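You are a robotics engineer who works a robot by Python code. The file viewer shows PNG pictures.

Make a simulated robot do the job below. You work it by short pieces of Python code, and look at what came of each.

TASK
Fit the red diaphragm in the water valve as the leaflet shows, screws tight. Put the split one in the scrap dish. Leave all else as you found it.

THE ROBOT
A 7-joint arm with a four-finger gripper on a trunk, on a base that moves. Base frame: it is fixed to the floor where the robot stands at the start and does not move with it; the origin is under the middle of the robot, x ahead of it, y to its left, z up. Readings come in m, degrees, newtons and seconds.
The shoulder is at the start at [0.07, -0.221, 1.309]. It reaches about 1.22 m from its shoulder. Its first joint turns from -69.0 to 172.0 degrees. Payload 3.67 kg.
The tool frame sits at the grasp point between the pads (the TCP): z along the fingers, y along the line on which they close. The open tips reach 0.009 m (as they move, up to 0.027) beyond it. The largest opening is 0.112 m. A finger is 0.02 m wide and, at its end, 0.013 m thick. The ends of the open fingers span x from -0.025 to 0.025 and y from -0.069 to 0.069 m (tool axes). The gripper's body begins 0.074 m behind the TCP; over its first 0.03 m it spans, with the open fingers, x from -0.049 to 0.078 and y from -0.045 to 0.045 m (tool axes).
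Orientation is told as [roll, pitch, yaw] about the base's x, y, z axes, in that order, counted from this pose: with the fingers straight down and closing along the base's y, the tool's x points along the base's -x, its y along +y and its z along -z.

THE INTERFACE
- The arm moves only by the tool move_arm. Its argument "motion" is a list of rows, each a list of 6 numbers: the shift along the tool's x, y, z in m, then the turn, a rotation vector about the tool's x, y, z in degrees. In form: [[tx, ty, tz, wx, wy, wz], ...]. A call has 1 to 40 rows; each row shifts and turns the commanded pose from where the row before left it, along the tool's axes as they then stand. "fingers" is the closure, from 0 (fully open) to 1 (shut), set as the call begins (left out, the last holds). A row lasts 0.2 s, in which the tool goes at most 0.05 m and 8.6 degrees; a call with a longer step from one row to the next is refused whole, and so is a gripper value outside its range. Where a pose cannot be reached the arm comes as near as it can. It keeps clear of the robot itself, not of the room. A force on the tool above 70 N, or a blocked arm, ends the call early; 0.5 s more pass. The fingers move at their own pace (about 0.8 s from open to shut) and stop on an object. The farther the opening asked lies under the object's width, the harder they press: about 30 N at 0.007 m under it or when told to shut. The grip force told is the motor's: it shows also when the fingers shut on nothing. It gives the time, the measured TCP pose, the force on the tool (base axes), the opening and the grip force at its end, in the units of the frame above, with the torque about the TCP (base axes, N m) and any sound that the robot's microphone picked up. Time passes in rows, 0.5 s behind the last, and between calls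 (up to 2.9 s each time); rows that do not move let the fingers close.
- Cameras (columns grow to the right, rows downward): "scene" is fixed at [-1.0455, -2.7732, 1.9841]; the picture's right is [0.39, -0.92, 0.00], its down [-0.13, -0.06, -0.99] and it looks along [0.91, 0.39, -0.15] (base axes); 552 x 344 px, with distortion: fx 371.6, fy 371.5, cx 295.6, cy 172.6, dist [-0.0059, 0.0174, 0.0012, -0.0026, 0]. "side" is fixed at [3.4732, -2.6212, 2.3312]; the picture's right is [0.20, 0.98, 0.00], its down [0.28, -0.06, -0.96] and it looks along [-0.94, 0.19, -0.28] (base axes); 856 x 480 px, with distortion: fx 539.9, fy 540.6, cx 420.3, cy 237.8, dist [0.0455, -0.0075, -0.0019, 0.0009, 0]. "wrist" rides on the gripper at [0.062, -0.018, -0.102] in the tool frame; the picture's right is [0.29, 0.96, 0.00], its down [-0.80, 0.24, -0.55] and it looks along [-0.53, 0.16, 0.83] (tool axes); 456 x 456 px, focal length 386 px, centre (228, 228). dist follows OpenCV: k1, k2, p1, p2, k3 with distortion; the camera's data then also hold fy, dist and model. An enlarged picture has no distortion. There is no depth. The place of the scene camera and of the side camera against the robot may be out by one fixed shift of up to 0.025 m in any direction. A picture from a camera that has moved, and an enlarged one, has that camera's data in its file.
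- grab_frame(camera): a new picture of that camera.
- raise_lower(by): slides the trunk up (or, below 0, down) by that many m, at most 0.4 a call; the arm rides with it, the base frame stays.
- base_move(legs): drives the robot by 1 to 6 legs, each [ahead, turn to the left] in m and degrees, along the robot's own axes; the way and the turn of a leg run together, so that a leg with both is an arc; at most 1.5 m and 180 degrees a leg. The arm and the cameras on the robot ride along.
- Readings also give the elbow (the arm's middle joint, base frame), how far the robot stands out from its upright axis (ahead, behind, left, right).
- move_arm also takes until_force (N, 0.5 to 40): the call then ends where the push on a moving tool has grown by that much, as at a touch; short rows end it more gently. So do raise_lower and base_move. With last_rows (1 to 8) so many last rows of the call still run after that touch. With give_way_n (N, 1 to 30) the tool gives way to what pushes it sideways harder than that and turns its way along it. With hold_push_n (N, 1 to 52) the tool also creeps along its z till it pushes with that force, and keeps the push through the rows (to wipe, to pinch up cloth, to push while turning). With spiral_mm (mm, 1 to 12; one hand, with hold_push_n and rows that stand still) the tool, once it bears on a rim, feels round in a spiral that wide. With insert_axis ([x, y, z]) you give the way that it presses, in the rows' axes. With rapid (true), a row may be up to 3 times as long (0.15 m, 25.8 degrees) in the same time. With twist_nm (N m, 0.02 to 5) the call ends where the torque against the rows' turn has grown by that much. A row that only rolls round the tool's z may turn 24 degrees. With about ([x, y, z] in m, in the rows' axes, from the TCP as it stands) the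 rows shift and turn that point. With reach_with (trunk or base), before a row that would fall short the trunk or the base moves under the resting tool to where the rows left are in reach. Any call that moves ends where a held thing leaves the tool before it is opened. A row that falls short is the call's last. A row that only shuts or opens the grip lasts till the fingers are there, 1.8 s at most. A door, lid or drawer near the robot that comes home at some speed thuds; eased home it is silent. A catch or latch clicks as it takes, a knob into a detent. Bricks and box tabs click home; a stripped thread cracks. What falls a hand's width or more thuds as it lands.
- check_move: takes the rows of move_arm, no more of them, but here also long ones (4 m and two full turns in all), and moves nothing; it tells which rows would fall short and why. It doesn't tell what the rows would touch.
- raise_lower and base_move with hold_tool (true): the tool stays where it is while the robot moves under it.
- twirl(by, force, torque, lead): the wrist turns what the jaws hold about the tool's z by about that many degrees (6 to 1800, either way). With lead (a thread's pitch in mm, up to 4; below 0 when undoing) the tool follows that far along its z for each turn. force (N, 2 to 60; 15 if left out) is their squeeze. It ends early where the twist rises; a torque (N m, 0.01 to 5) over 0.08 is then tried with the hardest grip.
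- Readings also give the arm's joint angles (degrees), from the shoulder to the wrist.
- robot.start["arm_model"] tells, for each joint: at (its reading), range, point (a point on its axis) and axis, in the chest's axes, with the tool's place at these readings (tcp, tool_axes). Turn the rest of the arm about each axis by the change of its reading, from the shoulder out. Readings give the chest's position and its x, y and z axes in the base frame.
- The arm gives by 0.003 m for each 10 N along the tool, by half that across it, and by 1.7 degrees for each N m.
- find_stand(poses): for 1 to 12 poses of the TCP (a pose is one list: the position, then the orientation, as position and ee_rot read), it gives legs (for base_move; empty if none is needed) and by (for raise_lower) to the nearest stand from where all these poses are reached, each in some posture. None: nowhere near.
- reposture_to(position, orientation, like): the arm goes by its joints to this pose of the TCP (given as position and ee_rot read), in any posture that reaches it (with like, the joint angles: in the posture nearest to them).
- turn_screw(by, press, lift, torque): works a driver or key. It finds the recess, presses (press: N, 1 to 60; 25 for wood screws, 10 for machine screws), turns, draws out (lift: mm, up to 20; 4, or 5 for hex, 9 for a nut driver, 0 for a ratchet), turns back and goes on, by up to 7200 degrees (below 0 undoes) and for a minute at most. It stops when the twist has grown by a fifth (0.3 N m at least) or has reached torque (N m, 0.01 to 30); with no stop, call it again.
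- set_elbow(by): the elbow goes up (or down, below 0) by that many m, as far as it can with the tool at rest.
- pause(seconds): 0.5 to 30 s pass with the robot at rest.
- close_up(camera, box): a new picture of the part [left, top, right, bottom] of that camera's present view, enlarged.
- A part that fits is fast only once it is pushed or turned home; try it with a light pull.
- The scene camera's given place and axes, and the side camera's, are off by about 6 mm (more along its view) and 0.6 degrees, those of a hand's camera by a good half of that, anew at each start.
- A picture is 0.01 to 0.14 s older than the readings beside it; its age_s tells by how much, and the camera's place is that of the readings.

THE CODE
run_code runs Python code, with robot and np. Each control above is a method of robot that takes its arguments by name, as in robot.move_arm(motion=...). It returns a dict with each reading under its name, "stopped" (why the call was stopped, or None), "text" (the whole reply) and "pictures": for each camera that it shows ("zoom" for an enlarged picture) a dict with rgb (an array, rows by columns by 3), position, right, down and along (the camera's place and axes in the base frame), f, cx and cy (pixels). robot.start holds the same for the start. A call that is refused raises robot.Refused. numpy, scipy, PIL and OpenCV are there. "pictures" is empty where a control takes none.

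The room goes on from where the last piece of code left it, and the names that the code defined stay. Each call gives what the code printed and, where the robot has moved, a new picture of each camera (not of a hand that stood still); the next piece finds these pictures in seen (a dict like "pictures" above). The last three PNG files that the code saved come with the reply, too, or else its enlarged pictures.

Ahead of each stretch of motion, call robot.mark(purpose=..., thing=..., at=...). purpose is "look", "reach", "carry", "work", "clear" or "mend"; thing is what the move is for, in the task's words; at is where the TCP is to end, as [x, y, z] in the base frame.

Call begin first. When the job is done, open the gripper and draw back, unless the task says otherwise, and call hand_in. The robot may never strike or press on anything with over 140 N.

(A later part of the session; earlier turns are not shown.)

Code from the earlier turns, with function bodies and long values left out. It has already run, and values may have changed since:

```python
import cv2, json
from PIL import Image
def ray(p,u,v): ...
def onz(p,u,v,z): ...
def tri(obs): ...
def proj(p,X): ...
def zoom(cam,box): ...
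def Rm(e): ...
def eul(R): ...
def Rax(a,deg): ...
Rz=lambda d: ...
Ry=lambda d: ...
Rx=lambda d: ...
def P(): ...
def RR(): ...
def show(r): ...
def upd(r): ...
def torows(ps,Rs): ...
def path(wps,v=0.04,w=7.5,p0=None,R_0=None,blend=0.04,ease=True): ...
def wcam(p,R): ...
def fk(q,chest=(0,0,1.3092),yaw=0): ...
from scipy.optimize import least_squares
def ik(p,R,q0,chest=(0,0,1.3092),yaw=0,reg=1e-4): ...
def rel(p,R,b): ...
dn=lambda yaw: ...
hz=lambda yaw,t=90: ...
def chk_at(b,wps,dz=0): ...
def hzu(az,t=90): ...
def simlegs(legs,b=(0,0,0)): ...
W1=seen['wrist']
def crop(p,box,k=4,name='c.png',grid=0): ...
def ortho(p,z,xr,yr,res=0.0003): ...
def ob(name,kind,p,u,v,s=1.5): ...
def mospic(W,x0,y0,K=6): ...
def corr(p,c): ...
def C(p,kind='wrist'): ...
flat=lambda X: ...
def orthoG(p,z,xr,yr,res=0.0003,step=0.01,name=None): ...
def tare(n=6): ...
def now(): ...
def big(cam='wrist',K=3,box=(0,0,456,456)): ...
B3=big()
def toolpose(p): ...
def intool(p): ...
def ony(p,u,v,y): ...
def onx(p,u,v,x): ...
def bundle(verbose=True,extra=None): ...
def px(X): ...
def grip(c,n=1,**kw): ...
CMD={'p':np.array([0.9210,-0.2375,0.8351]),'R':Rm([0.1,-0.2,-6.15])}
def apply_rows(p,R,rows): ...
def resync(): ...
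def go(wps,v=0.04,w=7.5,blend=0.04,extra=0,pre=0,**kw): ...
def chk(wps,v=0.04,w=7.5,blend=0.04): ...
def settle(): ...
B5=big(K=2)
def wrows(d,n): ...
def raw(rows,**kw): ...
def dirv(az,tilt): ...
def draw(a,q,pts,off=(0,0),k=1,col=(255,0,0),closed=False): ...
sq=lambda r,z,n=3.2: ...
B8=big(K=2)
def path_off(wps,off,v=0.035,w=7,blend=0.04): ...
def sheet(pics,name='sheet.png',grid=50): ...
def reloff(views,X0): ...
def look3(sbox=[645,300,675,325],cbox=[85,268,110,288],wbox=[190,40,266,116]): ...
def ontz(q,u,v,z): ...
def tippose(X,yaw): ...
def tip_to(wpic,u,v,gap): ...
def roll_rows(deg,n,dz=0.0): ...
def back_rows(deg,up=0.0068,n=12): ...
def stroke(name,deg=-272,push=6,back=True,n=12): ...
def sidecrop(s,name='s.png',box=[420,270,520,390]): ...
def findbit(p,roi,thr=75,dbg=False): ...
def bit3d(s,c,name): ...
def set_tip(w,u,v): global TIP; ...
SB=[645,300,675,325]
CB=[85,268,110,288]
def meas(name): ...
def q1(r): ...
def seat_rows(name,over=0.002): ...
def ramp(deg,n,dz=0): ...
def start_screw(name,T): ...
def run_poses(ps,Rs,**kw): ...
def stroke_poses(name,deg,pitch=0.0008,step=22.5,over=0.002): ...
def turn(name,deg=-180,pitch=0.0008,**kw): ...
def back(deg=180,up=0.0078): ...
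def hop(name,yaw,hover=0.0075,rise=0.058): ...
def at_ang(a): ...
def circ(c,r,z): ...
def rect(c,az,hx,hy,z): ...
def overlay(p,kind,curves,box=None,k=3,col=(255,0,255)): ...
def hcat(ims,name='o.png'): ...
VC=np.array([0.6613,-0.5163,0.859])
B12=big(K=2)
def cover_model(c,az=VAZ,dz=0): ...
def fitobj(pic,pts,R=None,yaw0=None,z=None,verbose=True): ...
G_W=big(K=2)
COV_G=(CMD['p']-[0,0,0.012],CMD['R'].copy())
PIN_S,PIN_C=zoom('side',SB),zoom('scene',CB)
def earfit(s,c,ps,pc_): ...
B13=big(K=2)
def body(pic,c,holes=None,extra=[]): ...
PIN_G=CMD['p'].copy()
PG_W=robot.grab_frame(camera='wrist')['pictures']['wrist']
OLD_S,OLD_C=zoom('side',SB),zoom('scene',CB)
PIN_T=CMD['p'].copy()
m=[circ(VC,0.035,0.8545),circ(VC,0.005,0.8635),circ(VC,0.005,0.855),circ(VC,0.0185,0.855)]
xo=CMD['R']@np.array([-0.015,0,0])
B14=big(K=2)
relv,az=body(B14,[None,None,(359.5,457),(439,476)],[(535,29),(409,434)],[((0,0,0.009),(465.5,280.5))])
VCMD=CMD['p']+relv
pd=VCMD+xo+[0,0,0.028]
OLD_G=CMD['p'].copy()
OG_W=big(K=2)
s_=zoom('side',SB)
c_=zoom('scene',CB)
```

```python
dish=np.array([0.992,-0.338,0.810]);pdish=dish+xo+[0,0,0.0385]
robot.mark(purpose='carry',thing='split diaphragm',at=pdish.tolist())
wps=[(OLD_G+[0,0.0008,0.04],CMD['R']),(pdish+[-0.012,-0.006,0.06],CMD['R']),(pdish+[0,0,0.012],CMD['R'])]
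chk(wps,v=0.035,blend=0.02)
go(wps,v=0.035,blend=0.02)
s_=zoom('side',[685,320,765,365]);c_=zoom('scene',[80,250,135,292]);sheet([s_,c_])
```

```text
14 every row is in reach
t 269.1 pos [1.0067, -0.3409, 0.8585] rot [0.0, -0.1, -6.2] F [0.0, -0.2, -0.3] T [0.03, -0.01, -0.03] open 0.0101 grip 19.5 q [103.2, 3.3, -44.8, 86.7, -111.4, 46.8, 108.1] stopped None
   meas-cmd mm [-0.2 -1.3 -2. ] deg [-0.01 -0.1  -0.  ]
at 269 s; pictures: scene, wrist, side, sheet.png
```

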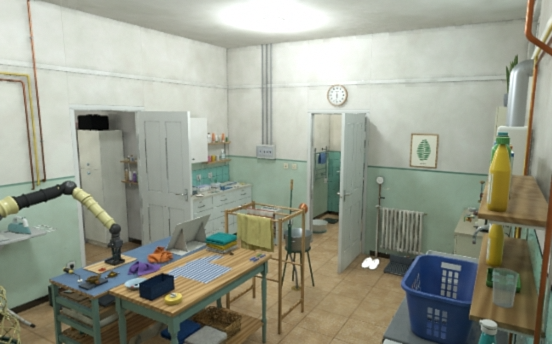

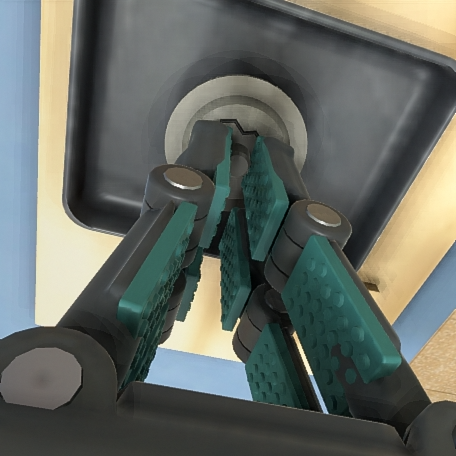

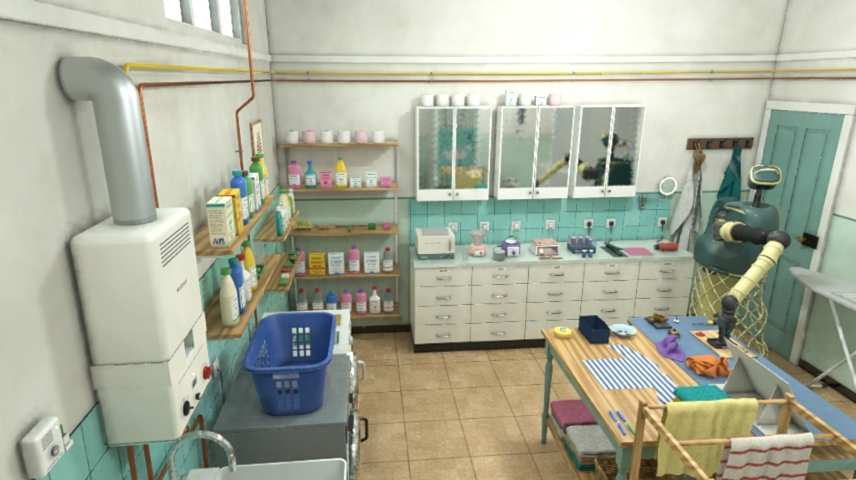

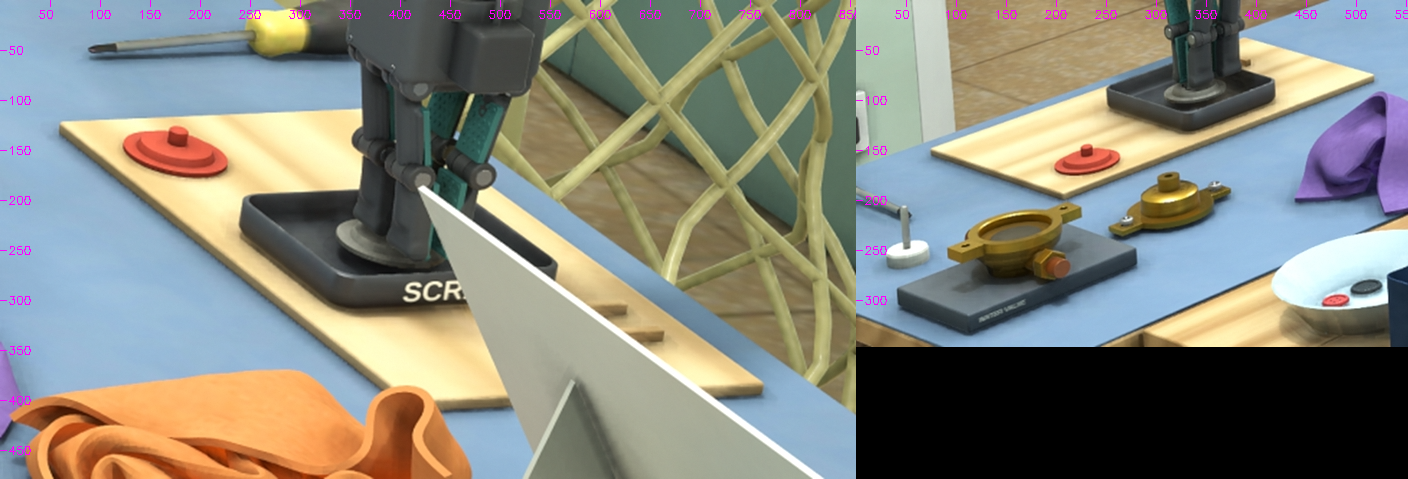

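```python
p0=CMD['p'].copy()
r=raw(wrows([0,0,-0.005],1)+wrows([0,0,-0.012],8),until_force=3)
CMD['R']=COV_G[1].copy();CMD['p']=np.array([p0[0],p0[1]-0.0005,P()[2]])
robot.mark(purpose='clear',thing='split diaphragm',at=(CMD['p']+[0,0,0.03]).tolist())
grip(0.76)
pr=np.array([0.8525,-0.365,0.8254])+xo+[0,0,0.019]
robot.mark(purpose='reach',thing='red diaphragm',at=pr.tolist())
go([(CMD['p']+[0,0,0.045],CMD['R']),(pr+[0.03,0.004,0.04],CMD['R']),(pr+[0,0,0.018],CMD['R'])],v=0.032,blend=0.018,extra=1)
B15=big(K=2);crop(B15,[250,40,700,480],2,'b.png',20)
```

```text
t 271.0 pos [1.0053, -0.3403, 0.8499] rot [0.0, -0.1, -6.2] F [-0.8, -0.2, -0.4] T [-0.03, 0.0, 0.01] open 0.0101 grip 20.0 q [102.4, 3.4, -44.6, 86.3, -111.0, 46.5, 108.0] stopped stopped in row 7: the force on the tool changed by as much as was asked; the commanded pose now lies on the row's line, as far along as the tool got
t: 271.0
position: [1.0053, -0.3403, 0.8499]
ee_rot: [0.0, -0.1, -6.2]
ft_force: [-0.8, -0.2, -0.4]
torque: [-0.03, 0.0, 0.01]
opening: 0.0101
gripper_force: 20.0
joint angles: [102.4, 3.4, -44.6, 86.3, -111.0, 46.5, 108.0]
elbow: [0.8973, 0.0032, 1.3963]
joints allow a turn about the tool's z of: [60.0, -310.0]
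trunk travel left (down, up): [-0.755, 0.085]
robot x, y, heading: [0.3344, 0.2992, -1.9]
stands out: [0.757, 0.28, 0.3, 0.68]
chest position: [0.329, 0.3011, 1.3083]
chest axes: [[0.9993, -0.0384, -0.0002], [0.0384, 0.9993, 0.0005], [0.0002, -0.0006, 1.0]]
stopped in row 7: the force on the tool changed by as much as was asked; the commanded pose now lies on the row's line, as far along as the tool got
t 271.5 pos [1.006, -0.3393, 0.851] rot [0.0, -0.1, -6.2] F [0.0, -0.1, -1.4] T [0.03, 0.01, -0.01] open 0.0266 grip 0.1 q [102.5, 3.3, -44.6, 86.3, -110.9, 46.5, 107.9] stopped None
t 273.7 pos [0.8644, -0.3648, 0.8613] rot [0.0, -0.1, -6.2] F [0.6, 0.5, -0.1] T [-0.01, -0.01, -0.01] open 0.0266 grip 0.1 q [108.9, 9.4, -43.7, 102.1, -104.7, 39.6, 87.5] stopped None
   meas-cmd mm [-3.   1.8 -1.1] deg [-0.01 -0.1  -0.  ]
at 274 s; pictures: scene, wrist, side, b.png
```

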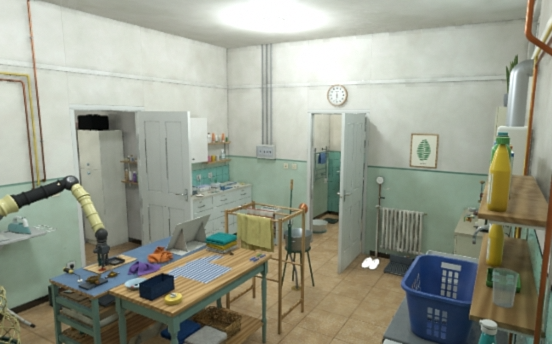

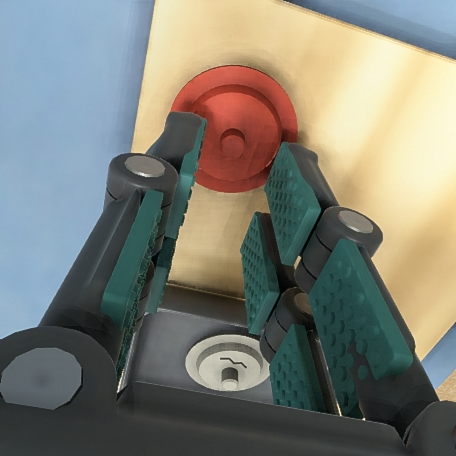

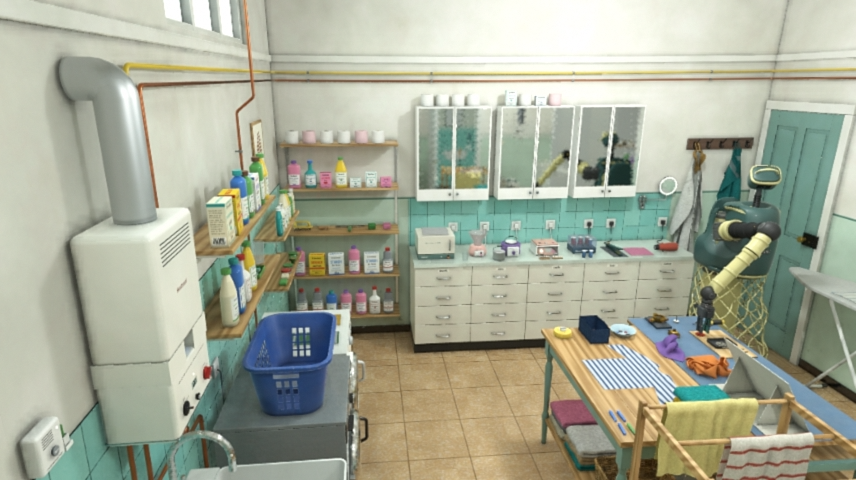

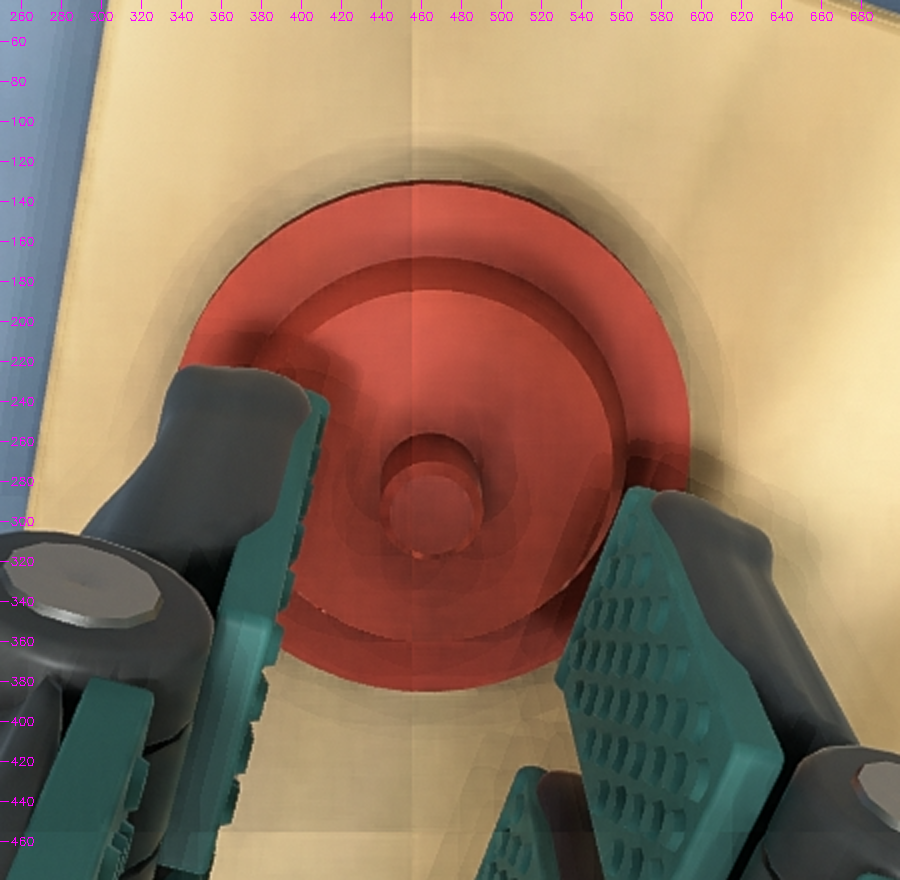

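```python
def fitcirc(pic,pix,r,z0=0.05):
    q=C(intool(pic))
    def f(x): return [np.linalg.norm(ontz(q,u,v,x[2])[:2]-x[:2])-r for u,v in pix]
    s=least_squares(f,[0.015,0,z0],x_scale=1e-3);return s.x,np.round(s.fun*1e3,2)
g,_=fitcirc(B14,[(466,167.5),(373.5,260),(556.5,258),(464,346),(400,196),(532,319)],0.0185);print(g,_)
rd,_=fitcirc(B15,[(466,184),(555.5,272),(463,360.5),(411,346),(532,333),(420,197)],0.0185);print(rd,_)
sg=ontz(C(intool(B14)),465.5,280.5,0.0381);sr=ontz(C(intool(B15)),465.5,295.5,0.0381+rd[2]-g[2]);print(sg,sr)
tgt=np.array([0.0148,0.0001,0.019])
mv=CMD['R']@(sr-tgt);print(mv)
go([(CMD['p']+mv,CMD['R'])],v=0.008)
grip(0.96)
RG=CMD['p'].copy()
pv=OLD_G+[-0.0003,0.0010,0]
robot.mark(purpose='carry',thing='red diaphragm',at=pv.tolist())
go([(RG+[0,0,0.05],CMD['R']),(pv+[0.03,0.02,0.04],CMD['R']),(pv+[0,0,0.018],CMD['R'])],v=0.032,blend=0.018,extra=1)
B16=big(K=2);hcat([OG_W['rgb'][0:560,150:750],B16['rgb'][0:560,150:750]]);crop(B16,[250,0,700,480],2,'b.png',20)
s_=zoom('side',SB);c_=zoom('scene',CB);sheet([s_,c_])
```

```text
[ 0.01630022 -0.00165664  0.04592492] [ 0.09  0.06 -0.13 -0.09 -0.09  0.16]
[ 0.01372363 -0.00115688  0.04402911] [ 0.15 -0.11 -0.19  0.13  0.15 -0.15]
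[ 0.01559556 -0.00157175  0.0381    ] [ 0.01337462 -0.0009286   0.03620418]
[ 0.001306   -0.00117648 -0.01720418]
t 274.8 pos [0.8692, -0.3667, 0.8468] rot [0.0, -0.1, -6.2] F [0.2, -0.8, 0.2] T [0.0, 0.02, 0.01] open 0.0266 grip 0.0 q [107.8, 10.2, -42.7, 100.9, -104.5, 38.8, 87.8] stopped None
   meas-cmd mm [0.5 1.1 1.6] deg [-0.01 -0.1  -0.  ]
t 275.9 pos [0.8691, -0.3668, 0.8466] rot [0.2, 0.0, -6.2] F [0.5, 1.5, 1.5] T [0.05, -0.02, 0.01] open 0.0102 grip 17.3 q [107.8, 10.2, -42.7, 100.7, -104.7, 39.1, 88.0] stopped None
t 278.7 pos [0.6732, -0.5146, 0.9011] rot [0.1, 0.0, -6.1] F [0.2, -0.2, -0.3] T [0.0, 0.0, -0.02] open 0.0102 grip 17.8 q [114.8, 28.0, -54.9, 102.9, -108.3, 41.6, 68.6] stopped None
   meas-cmd mm [-0.4  2.1 -0.6] deg [ 0.1  -0.01  0.1 ]
at 279 s; pictures: scene, wrist, side, o.png, b.png, sheet.png
```

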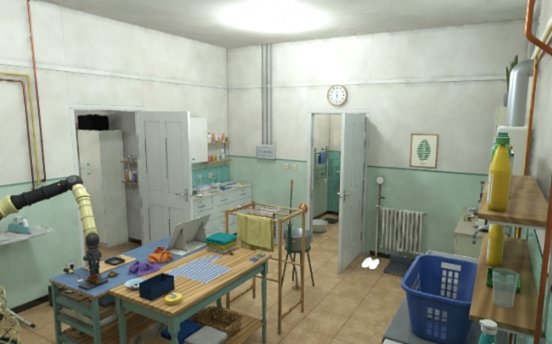

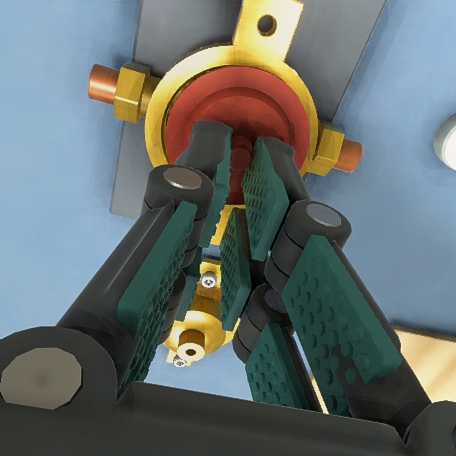

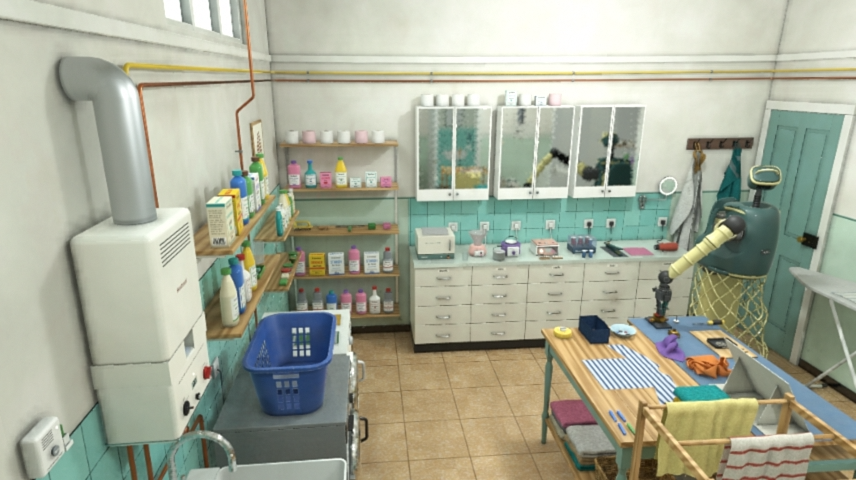

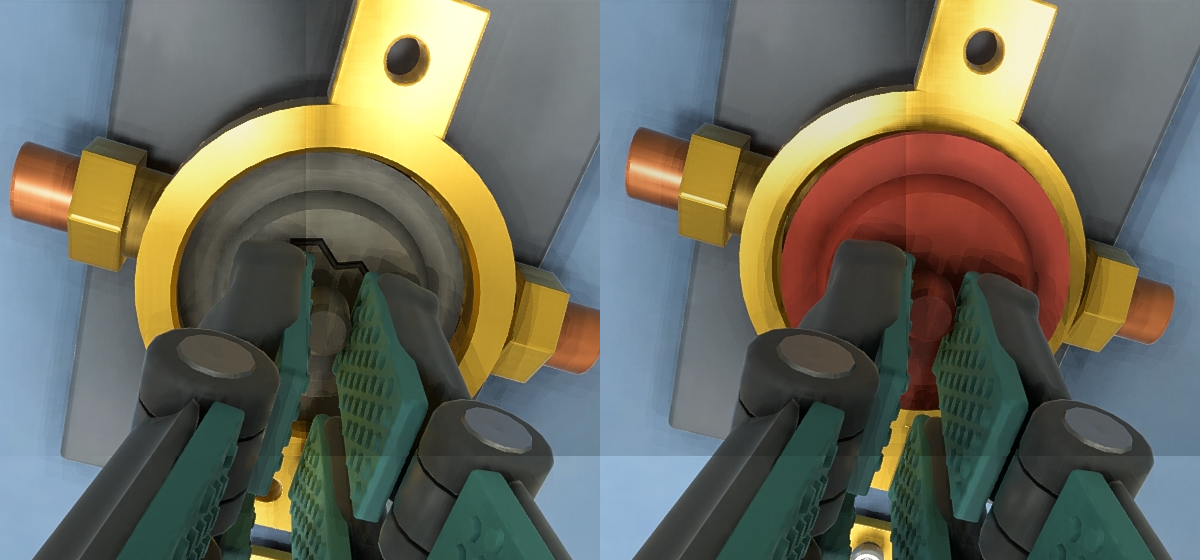

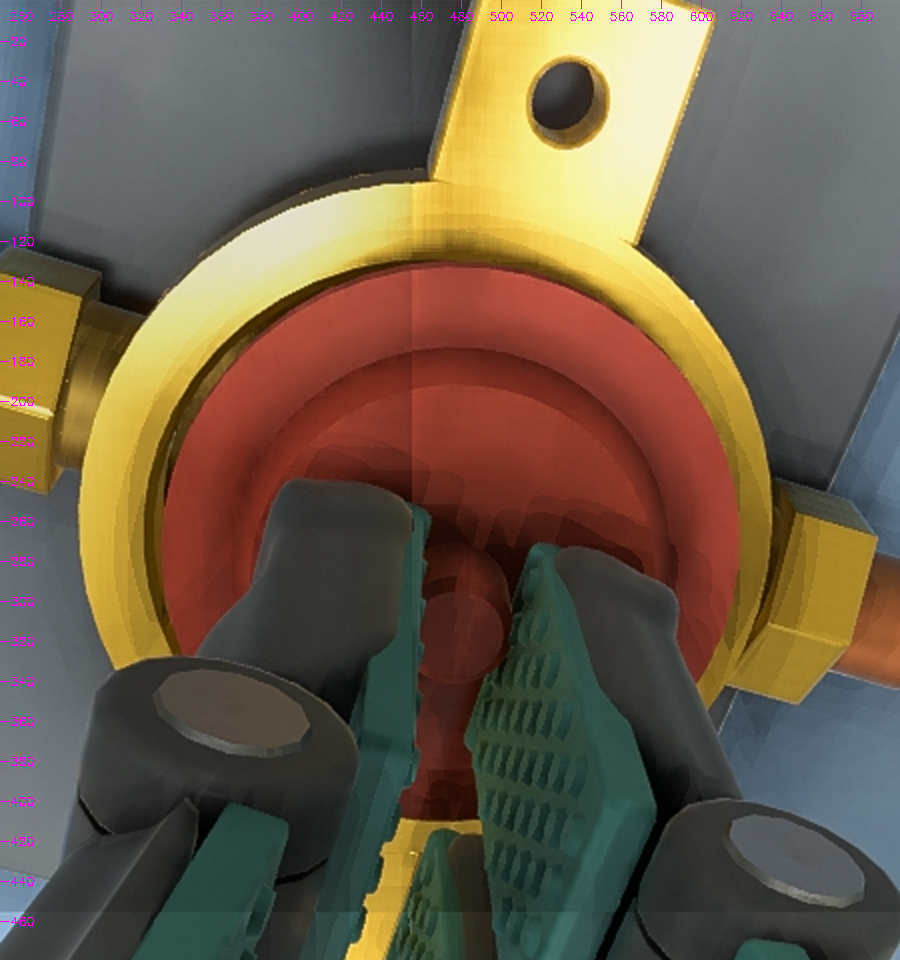

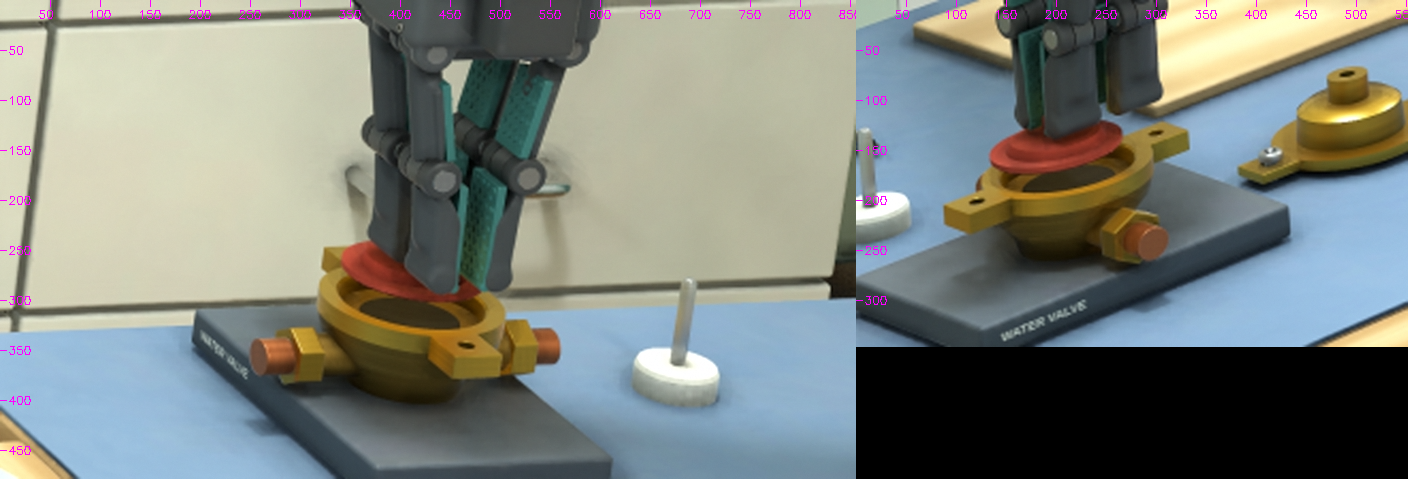

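```python
def fitcz(pic,pix,z):
    q=C(intool(pic));Xs=np.array([ontz(q,u,v,z)[:2] for u,v in pix])
    s=least_squares(lambda x:np.linalg.norm(Xs-x[:2],axis=1)-x[2],[*Xs.mean(0),0.02],x_scale=1e-3);return s.x.round(4),np.round(s.fun*1e3,2)
print('red rim on board',fitcz(B15,[(466,131),(594.5,255),(463,385),(391,365),(345,212),(560,175)],rd[2]+0.0055))
for z in(0.032,0.034): print('red held',z,fitcz(B16,[(474,131),(331,262),(619,282),(470,409),(375,170),(575,170)],z))
for z in(0.0455,0.047): print('body',z,fitcz(B16,[(466,90),(289,255),(635,270),(567,121),(324,157),(612,352)],z))
print('old body',fitcz(OG_W,[(480,104),(285,290),(665,295),(593,139),(634,385)],0.028),'old plateau',fitcz(B14,[(466,167.5),(373.5,260),(556.5,258),(464,346),(400,196),(532,319)],0.0462),'body',fitcz(B14,[(466,69),(636,245),(569,102),(460,411),(379,391),(297,200)],0.0471))
q=C(intool(B16));print('stud',ontz(q,478,318,0.019),'hole',ontz(q,533.5,50.5,0.046))
```

```text
red rim on board (array([ 0.0134, -0.001 ,  0.027 ]), array([ 0.34,  0.06, -0.08,  0.18, -0.24, -0.25]))
red held 0.032 (array([ 0.0175, -0.0005,  0.0268]), array([ 0.05, -0.1 ,  0.09,  0.  ,  0.12, -0.16]))
red held 0.034 (array([ 0.0168, -0.0002,  0.0272]), array([ 0.05, -0.1 ,  0.09,  0.  ,  0.12, -0.16]))
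body 0.0455 (array([ 0.0128, -0.001 ,  0.0355]), array([ 0.06, -0.18, -0.65,  0.19,  0.09,  0.48]))
body 0.047 (array([ 0.0122, -0.0008,  0.0359]), array([ 0.06, -0.18, -0.65,  0.2 ,  0.09,  0.49]))
old body (array([0.0145, 0.0006, 0.0349]), array([-0.01, -0.03, -0.25,  0.13,  0.17])) old plateau (array([ 0.0162, -0.0016,  0.0185]), array([ 0.09,  0.06, -0.13, -0.09, -0.09,  0.16])) body (array([ 0.0161, -0.0019,  0.0352]), array([ 0.17, -0.34,  0.26,  0.03,  0.24, -0.35]))
stud [1.65978324e-02 5.98685963e-05 1.90000000e-02] hole [ 0.05627711 -0.00138134  0.046     ]
at 279 s; pictures: none, as the robot has not moved
```

```python
p0=CMD['p']+CMD['R']@np.array([-0.0037,-0.0007,0]);z0=P()[2]
r=raw([[-0.0037,-0.0007,0.002,0,0,0]]+[[0,0,0.002,0,0,0]]*10,until_force=4)
print('went down',z0-P()[2])
s_=zoom('side',SB);c_=zoom('scene',CB);wn=big(K=2);sheet([s_,c_]);hcat([OG_W['rgb'][0:560,150:750],wn['rgb'][0:560,150:750]])
```

```text
t 280.8 pos [0.6752, -0.5173, 0.8902] rot [0.1, 0.0, -6.2] F [0.6, 0.5, -0.8] T [-0.01, -0.01, -0.01] open 0.0102 grip 17.9 q [113.8, 28.4, -54.1, 101.9, -107.9, 41.4, 68.8] stopped stopped in row 8: the force on the tool changed by as much as was asked; the commanded pose now lies on the row's line, as far along as the tool got
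t: 280.8
position: [0.6752, -0.5173, 0.8902]
ee_rot: [0.1, 0.0, -6.2]
ft_force: [0.6, 0.5, -0.8]
torque: [-0.01, -0.01, -0.01]
opening: 0.0102
gripper_force: 17.9
joint angles: [113.8, 28.4, -54.1, 101.9, -107.9, 41.4, 68.8]
elbow: [0.7958, -0.2112, 1.466]
joints allow a turn about the tool's z of: [100.0, -280.0]
trunk travel left (down, up): [-0.754, 0.086]
robot x, y, heading: [0.3344, 0.2992, -1.9]
stands out: [0.578, 0.28, 0.3, 0.875]
chest position: [0.3295, 0.2996, 1.3055]
chest axes: [[0.9993, -0.0384, -0.0002], [0.0384, 0.9993, 0.0007], [0.0002, -0.0007, 1.0]]
stopped in row 8: the force on the tool changed by as much as was asked; the commanded pose now lies on the row's line, as far along as the tool got
went down 0.01090000000000002
at 281 s; pictures: scene, wrist, side, sheet.png, o.png
```

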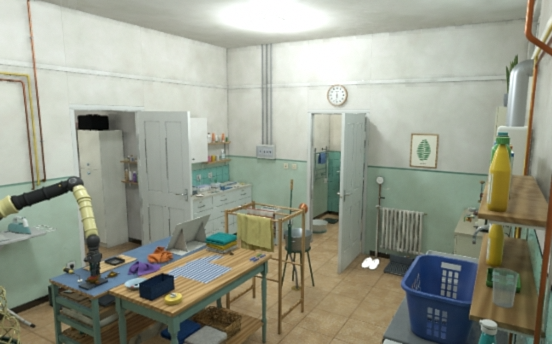

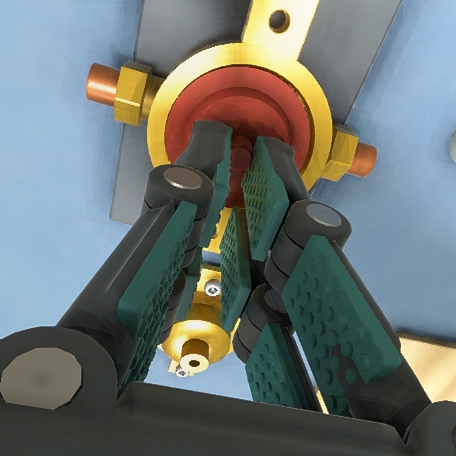

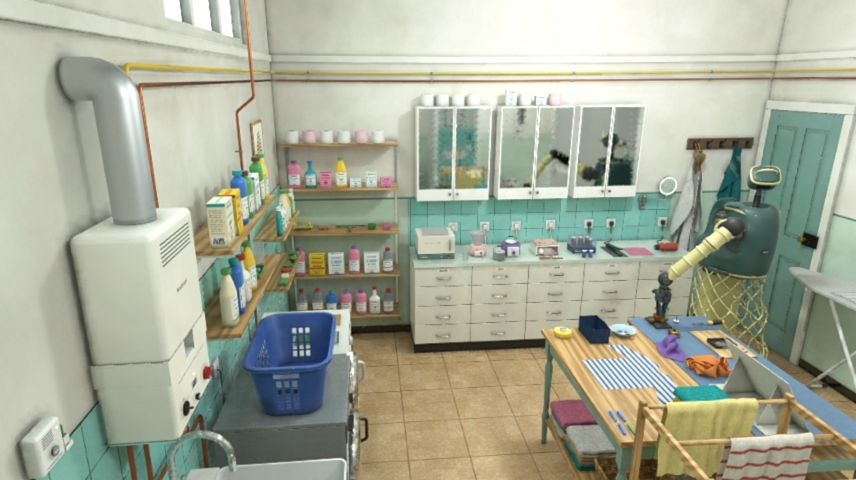

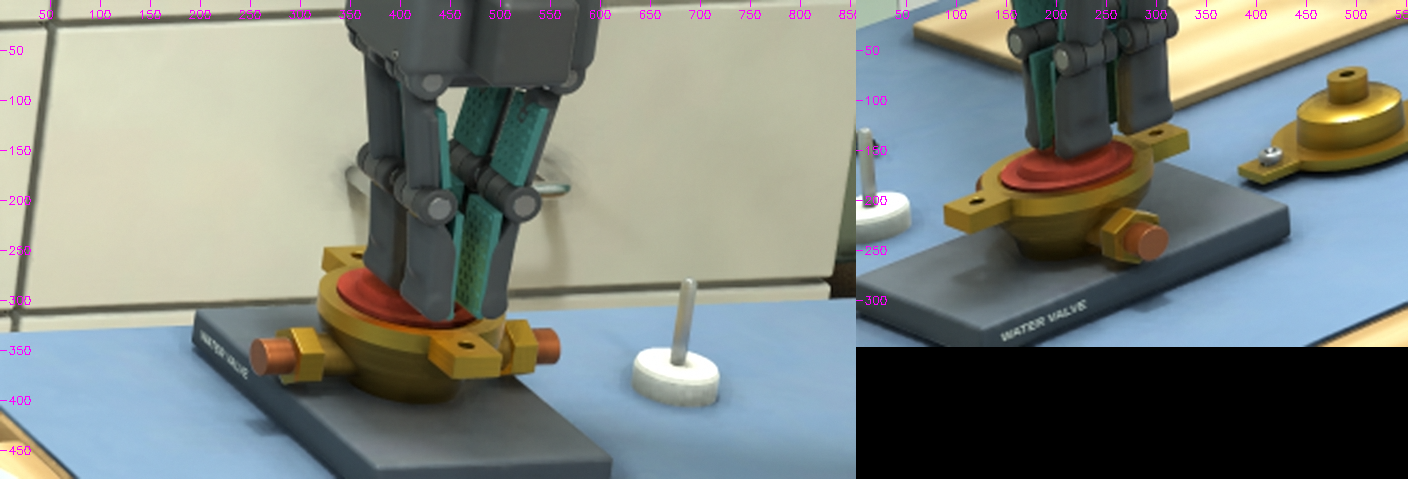

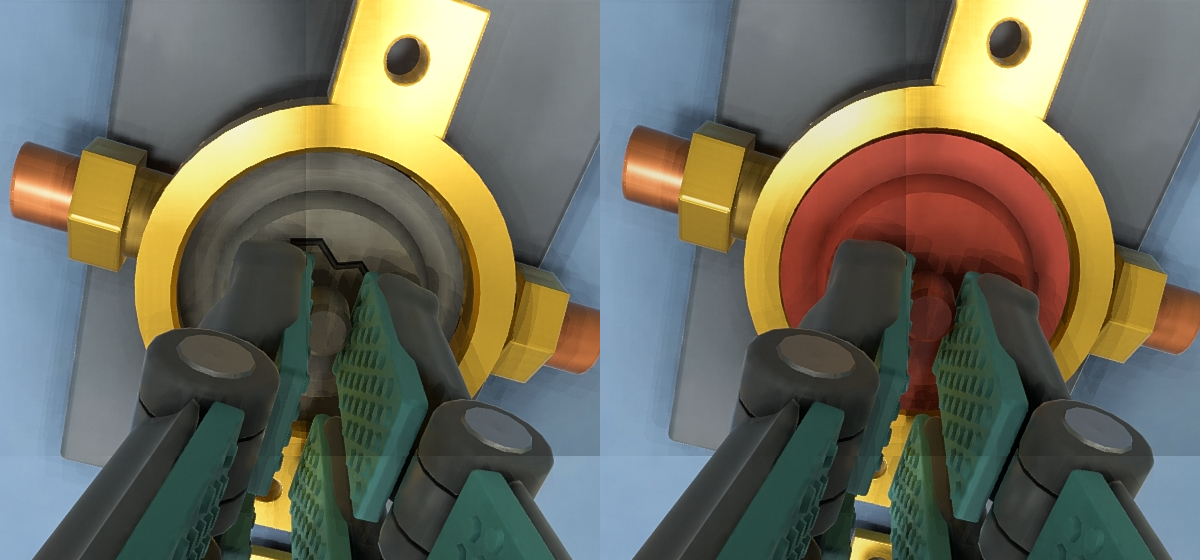

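```python
z1=P()[2]
r=raw([[0.0001,0.0011,0.0,0,0,0]]+[[0,0,0.0016,0,0,0]]*6,until_force=6)
print('went down',z1-P()[2])
s_=zoom('side',SB);c_=zoom('scene',CB);wn=big(K=2);sheet([s_,c_]);hcat([OG_W['rgb'][0:560,150:750],wn['rgb'][0:560,150:750]])
```

```text
t 282.9 pos [0.6768, -0.518, 0.8838] rot [0.0, -0.1, -6.1] F [0.6, 0.1, -0.5] T [-0.03, -0.04, 0.03] open 0.0102 grip 17.5 q [113.3, 28.6, -53.5, 101.8, -107.2, 41.0, 68.3] stopped stopped in row 7: the force on the tool changed by as much as was asked; the commanded pose now lies on the row's line, as far along as the tool got
t: 282.9
position: [0.6768, -0.518, 0.8838]
ee_rot: [0.0, -0.1, -6.1]
ft_force: [0.6, 0.1, -0.5]
torque: [-0.03, -0.04, 0.03]
opening: 0.0102
gripper_force: 17.5
joint angles: [113.3, 28.6, -53.5, 101.8, -107.2, 41.0, 68.3]
elbow: [0.7949, -0.2146, 1.4638]
joints allow a turn about the tool's z of: [100.0, -280.0]
trunk travel left (down, up): [-0.754, 0.086]
robot x, y, heading: [0.3344, 0.2992, -1.9]
stands out: [0.578, 0.28, 0.3, 0.873]
chest position: [0.3295, 0.2997, 1.3054]
chest axes: [[0.9993, -0.0384, -0.0003], [0.0384, 0.9993, 0.0007], [0.0003, -0.0007, 1.0]]
stopped in row 7: the force on the tool changed by as much as was asked; the commanded pose now lies on the row's line, as far along as the tool got
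went down 0.006399999999999961
at 283 s; pictures: scene, wrist, side, sheet.png, o.png
```

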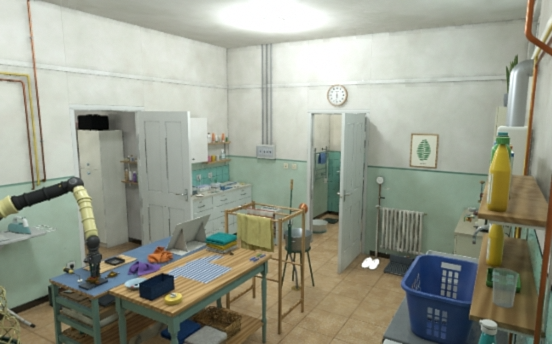

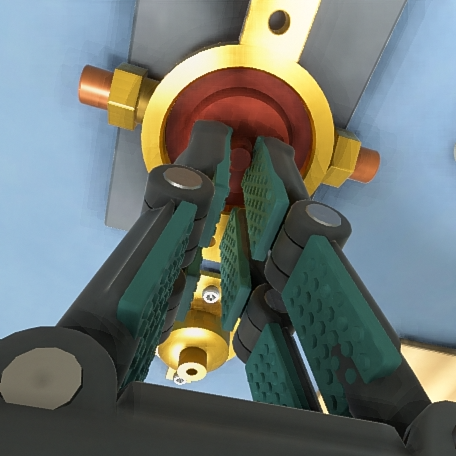

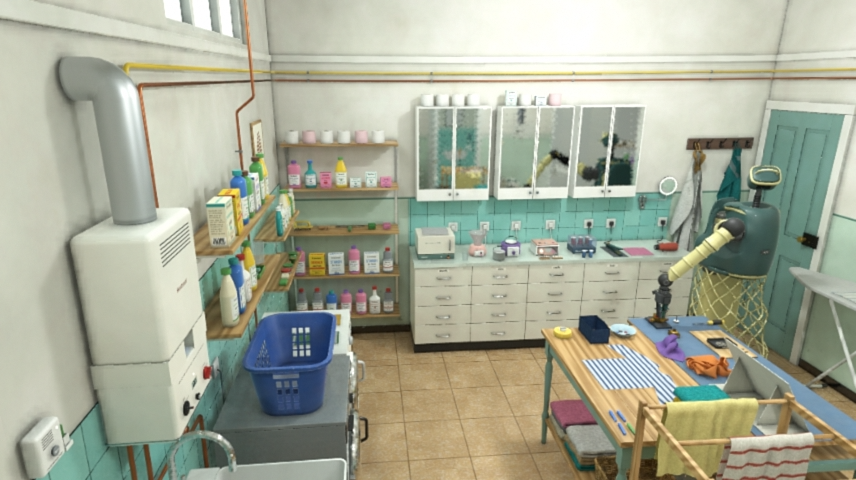

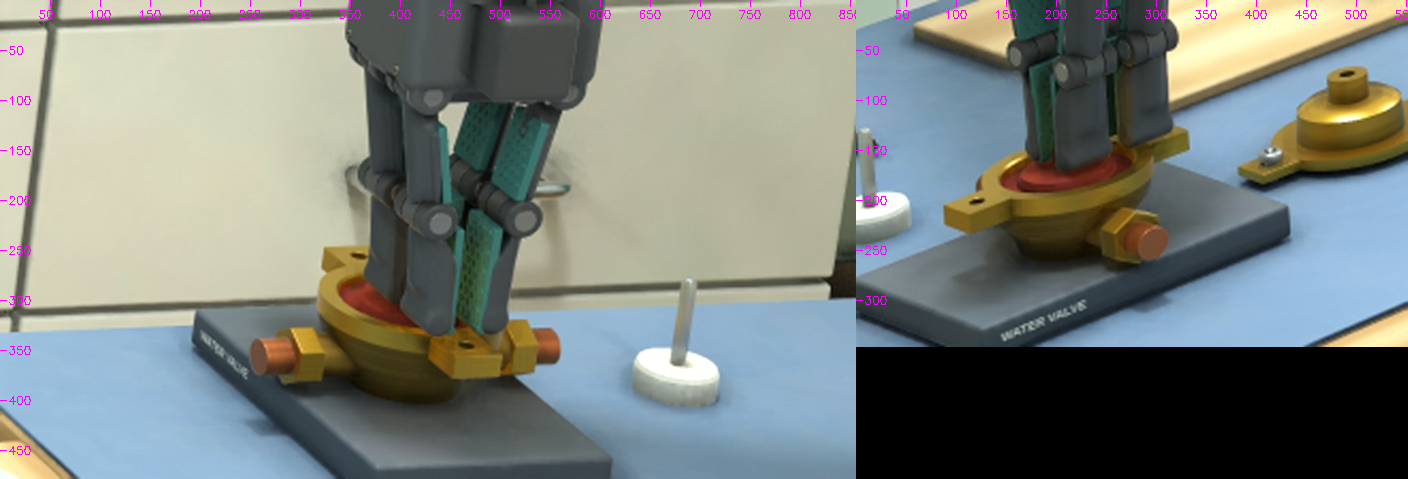

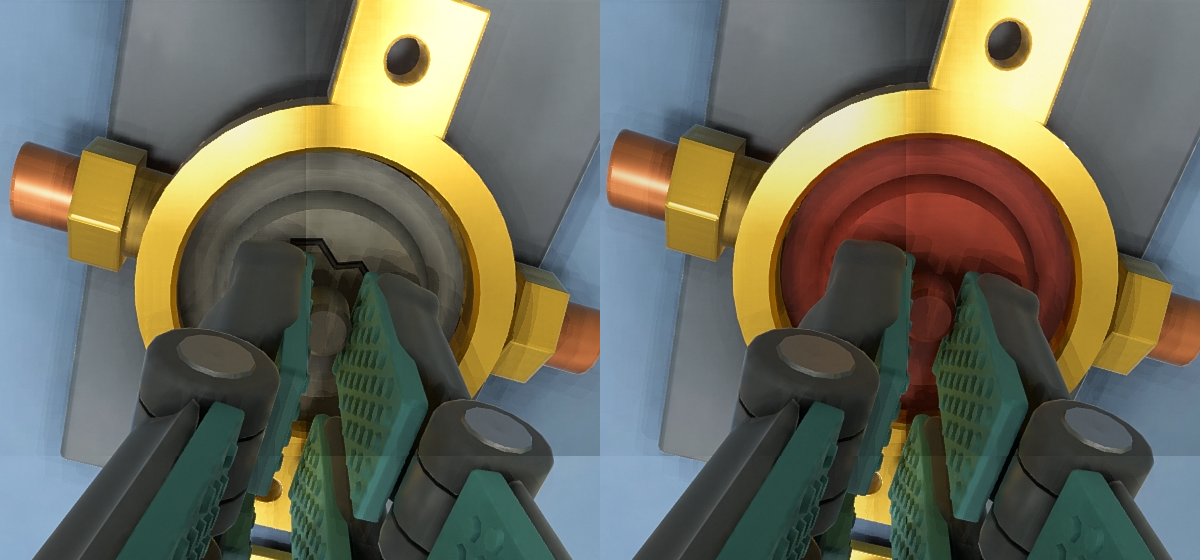

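```python
CMD['R']=COV_G[1].copy();CMD['p']=np.array([0.6763,-0.5177,0.8835])
robot.mark(purpose='clear',thing='red diaphragm',at=(CMD['p']+[0,0,0.025]).tolist())
grip(0.8)
robot.mark(purpose='reach',thing='push pin',at=PIN_T.tolist())
go([(CMD['p']+[0,0.003,0.028],CMD['R']),(PIN_T+[0,-0.003,0.078],CMD['R']),(PIN_T+[0,0,0.02],CMD['R'])],v=0.03,blend=0.018,fingers=0.58,extra=1)
NEW_S,NEW_C=zoom('side',SB),zoom('scene',CB)
k=lambda p,b:cv2.resize(p['rgb'][b[1]:b[3],b[0]:b[2]],None,fx=2,fy=2,interpolation=cv2.INTER_CUBIC)
Image.fromarray(np.vstack([np.hstack([k(OLD_S,[300,230,530,380]),k(OLD_C,[100,90,330,240])]),np.hstack([k(NEW_S,[300,230,530,380]),k(NEW_C,[100,90,330,240])])])).save('o.png')
B17=big(K=2);crop(B17,[300,200,620,560],2,'b.png',20)
```

```text
t 283.6 pos [0.6767, -0.5156, 0.8829] rot [0.0, -0.1, -6.1] F [-0.2, 0.0, 0.5] T [0.01, 0.0, -0.01] open 0.023 grip 0.1 q [113.2, 28.7, -53.5, 101.8, -107.1, 41.0, 68.2] stopped None
t 285.9 pos [0.6569, -0.3852, 0.8489] rot [0.0, -0.1, -6.1] F [0.7, -0.4, -0.4] T [0.01, -0.02, -0.01] open 0.0468 grip 0.1 q [117.6, 26.8, -45.0, 117.6, -90.9, 28.7, 50.9] stopped None
   meas-cmd mm [ 1.9 -0.2  0.2] deg [-0.01 -0.1   0.1 ]
at 286 s; pictures: scene, wrist, side, o.png, b.png
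```

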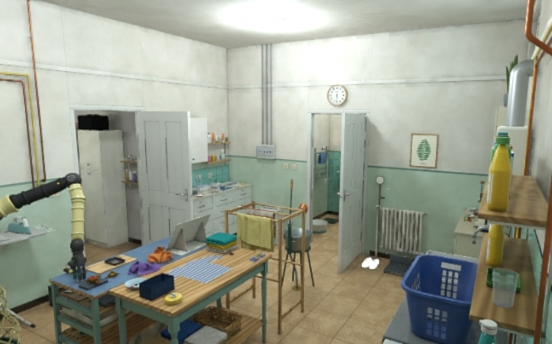

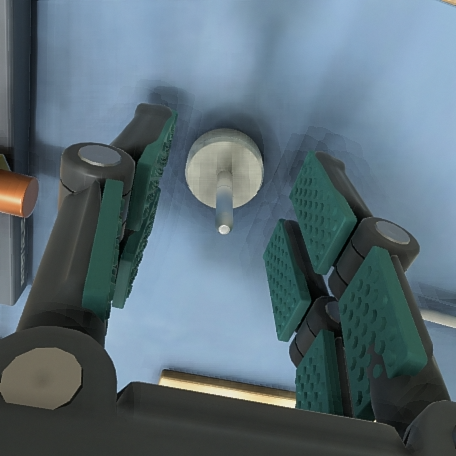

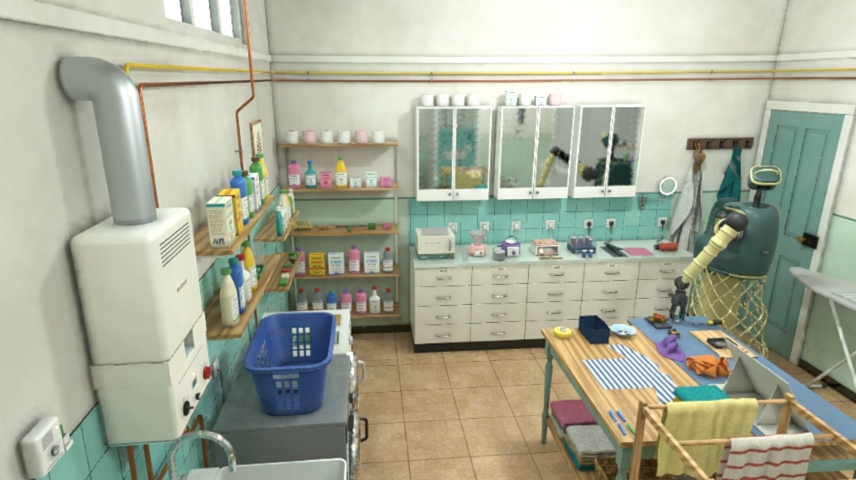

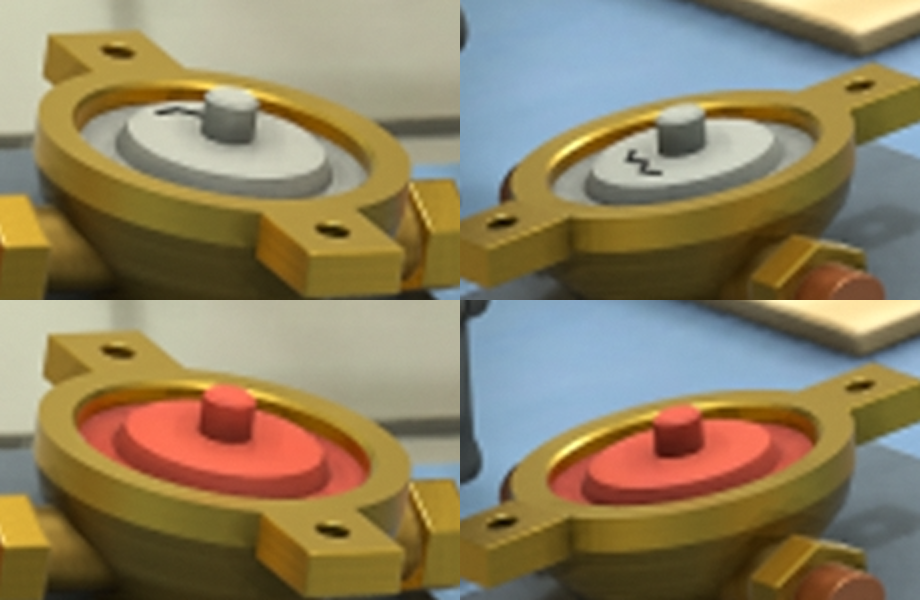

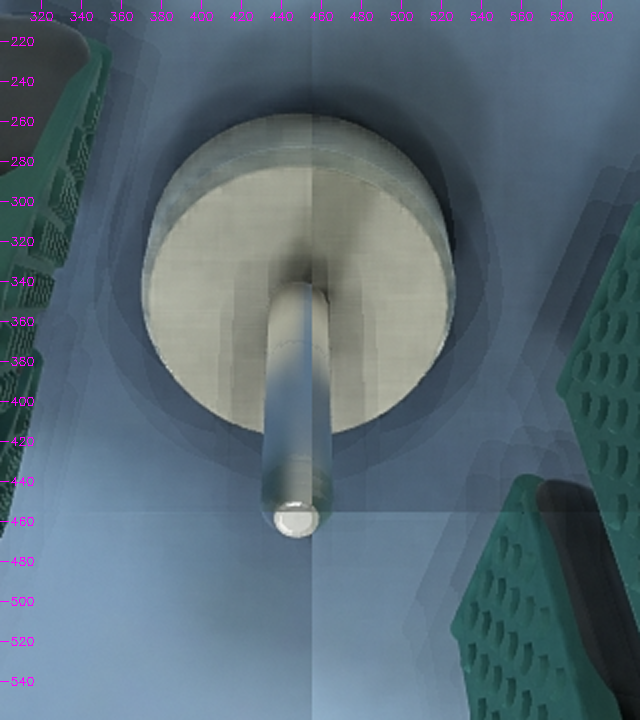

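```python
pt_=ontz(C(intool(B17)),447,459.5,-0.0022);ref=ontz(C(intool(PG_W)),222.5,272.3,-0.0225);print(pt_,ref)
go([(CMD['p']+CMD['R']@np.array([pt_[0]-ref[0],pt_[1]-ref[1],0.0202]),CMD['R'])],v=0.01)
grip(0.82)
pv=PIN_G+[0.0003,-0.0010,-0.0005]
robot.mark(purpose='carry',thing='push pin',at=pv.tolist())
go([(CMD['p']+[0,0,0.085],CMD['R']),(pv+[0,0.015,0.03],CMD['R']),(pv+[0,0,0.014],CMD['R'])],v=0.03,blend=0.018,extra=1)
B18=big(K=2);s_=zoom('side',SB);c_=zoom('scene',CB)
crop(B18,[250,20,700,600],2,'b.png',20)
hcat([k(s_,[330,130,520,380]),k(PIN_S,[330,130,520,380]),k(c_,[120,20,300,240]),k(PIN_C,[120,20,300,240])])
```

```text
[ 0.00041566 -0.00076816 -0.0022    ] [-0.000324   -0.00077203 -0.0225    ]
t 287.1 pos [0.6557, -0.3846, 0.827] rot [0.1, -0.1, -6.1] F [0.0, 0.8, 0.2] T [0.01, 0.0, 0.0] open 0.0468 grip 0.0 q [115.7, 28.3, -43.1, 116.4, -88.3, 27.9, 48.6] stopped None
   meas-cmd mm [ 1.4  0.3 -1.5] deg [ 0.09 -0.11  0.1 ]
t 287.9 pos [0.6562, -0.3842, 0.8274] rot [0.1, -0.1, -6.1] F [0.6, 0.8, 0.3] T [0.03, -0.01, 0.0] open 0.0298 grip 27.3 q [115.7, 28.3, -43.2, 116.3, -88.6, 28.0, 48.9] stopped None
t 290.4 pos [0.6615, -0.5134, 0.8977] rot [0.1, -0.1, -6.1] F [0.8, 0.1, -0.5] T [-0.02, 0.0, 0.0] open 0.0298 grip 27.7 q [115.2, 28.7, -55.3, 103.7, -107.7, 41.3, 66.8] stopped None
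   meas-cmd mm [ 0.8  1.8 -0.2] deg [ 0.09 -0.11  0.1 ]
at 290 s; pictures: scene, wrist, side, b.png, o.png
```

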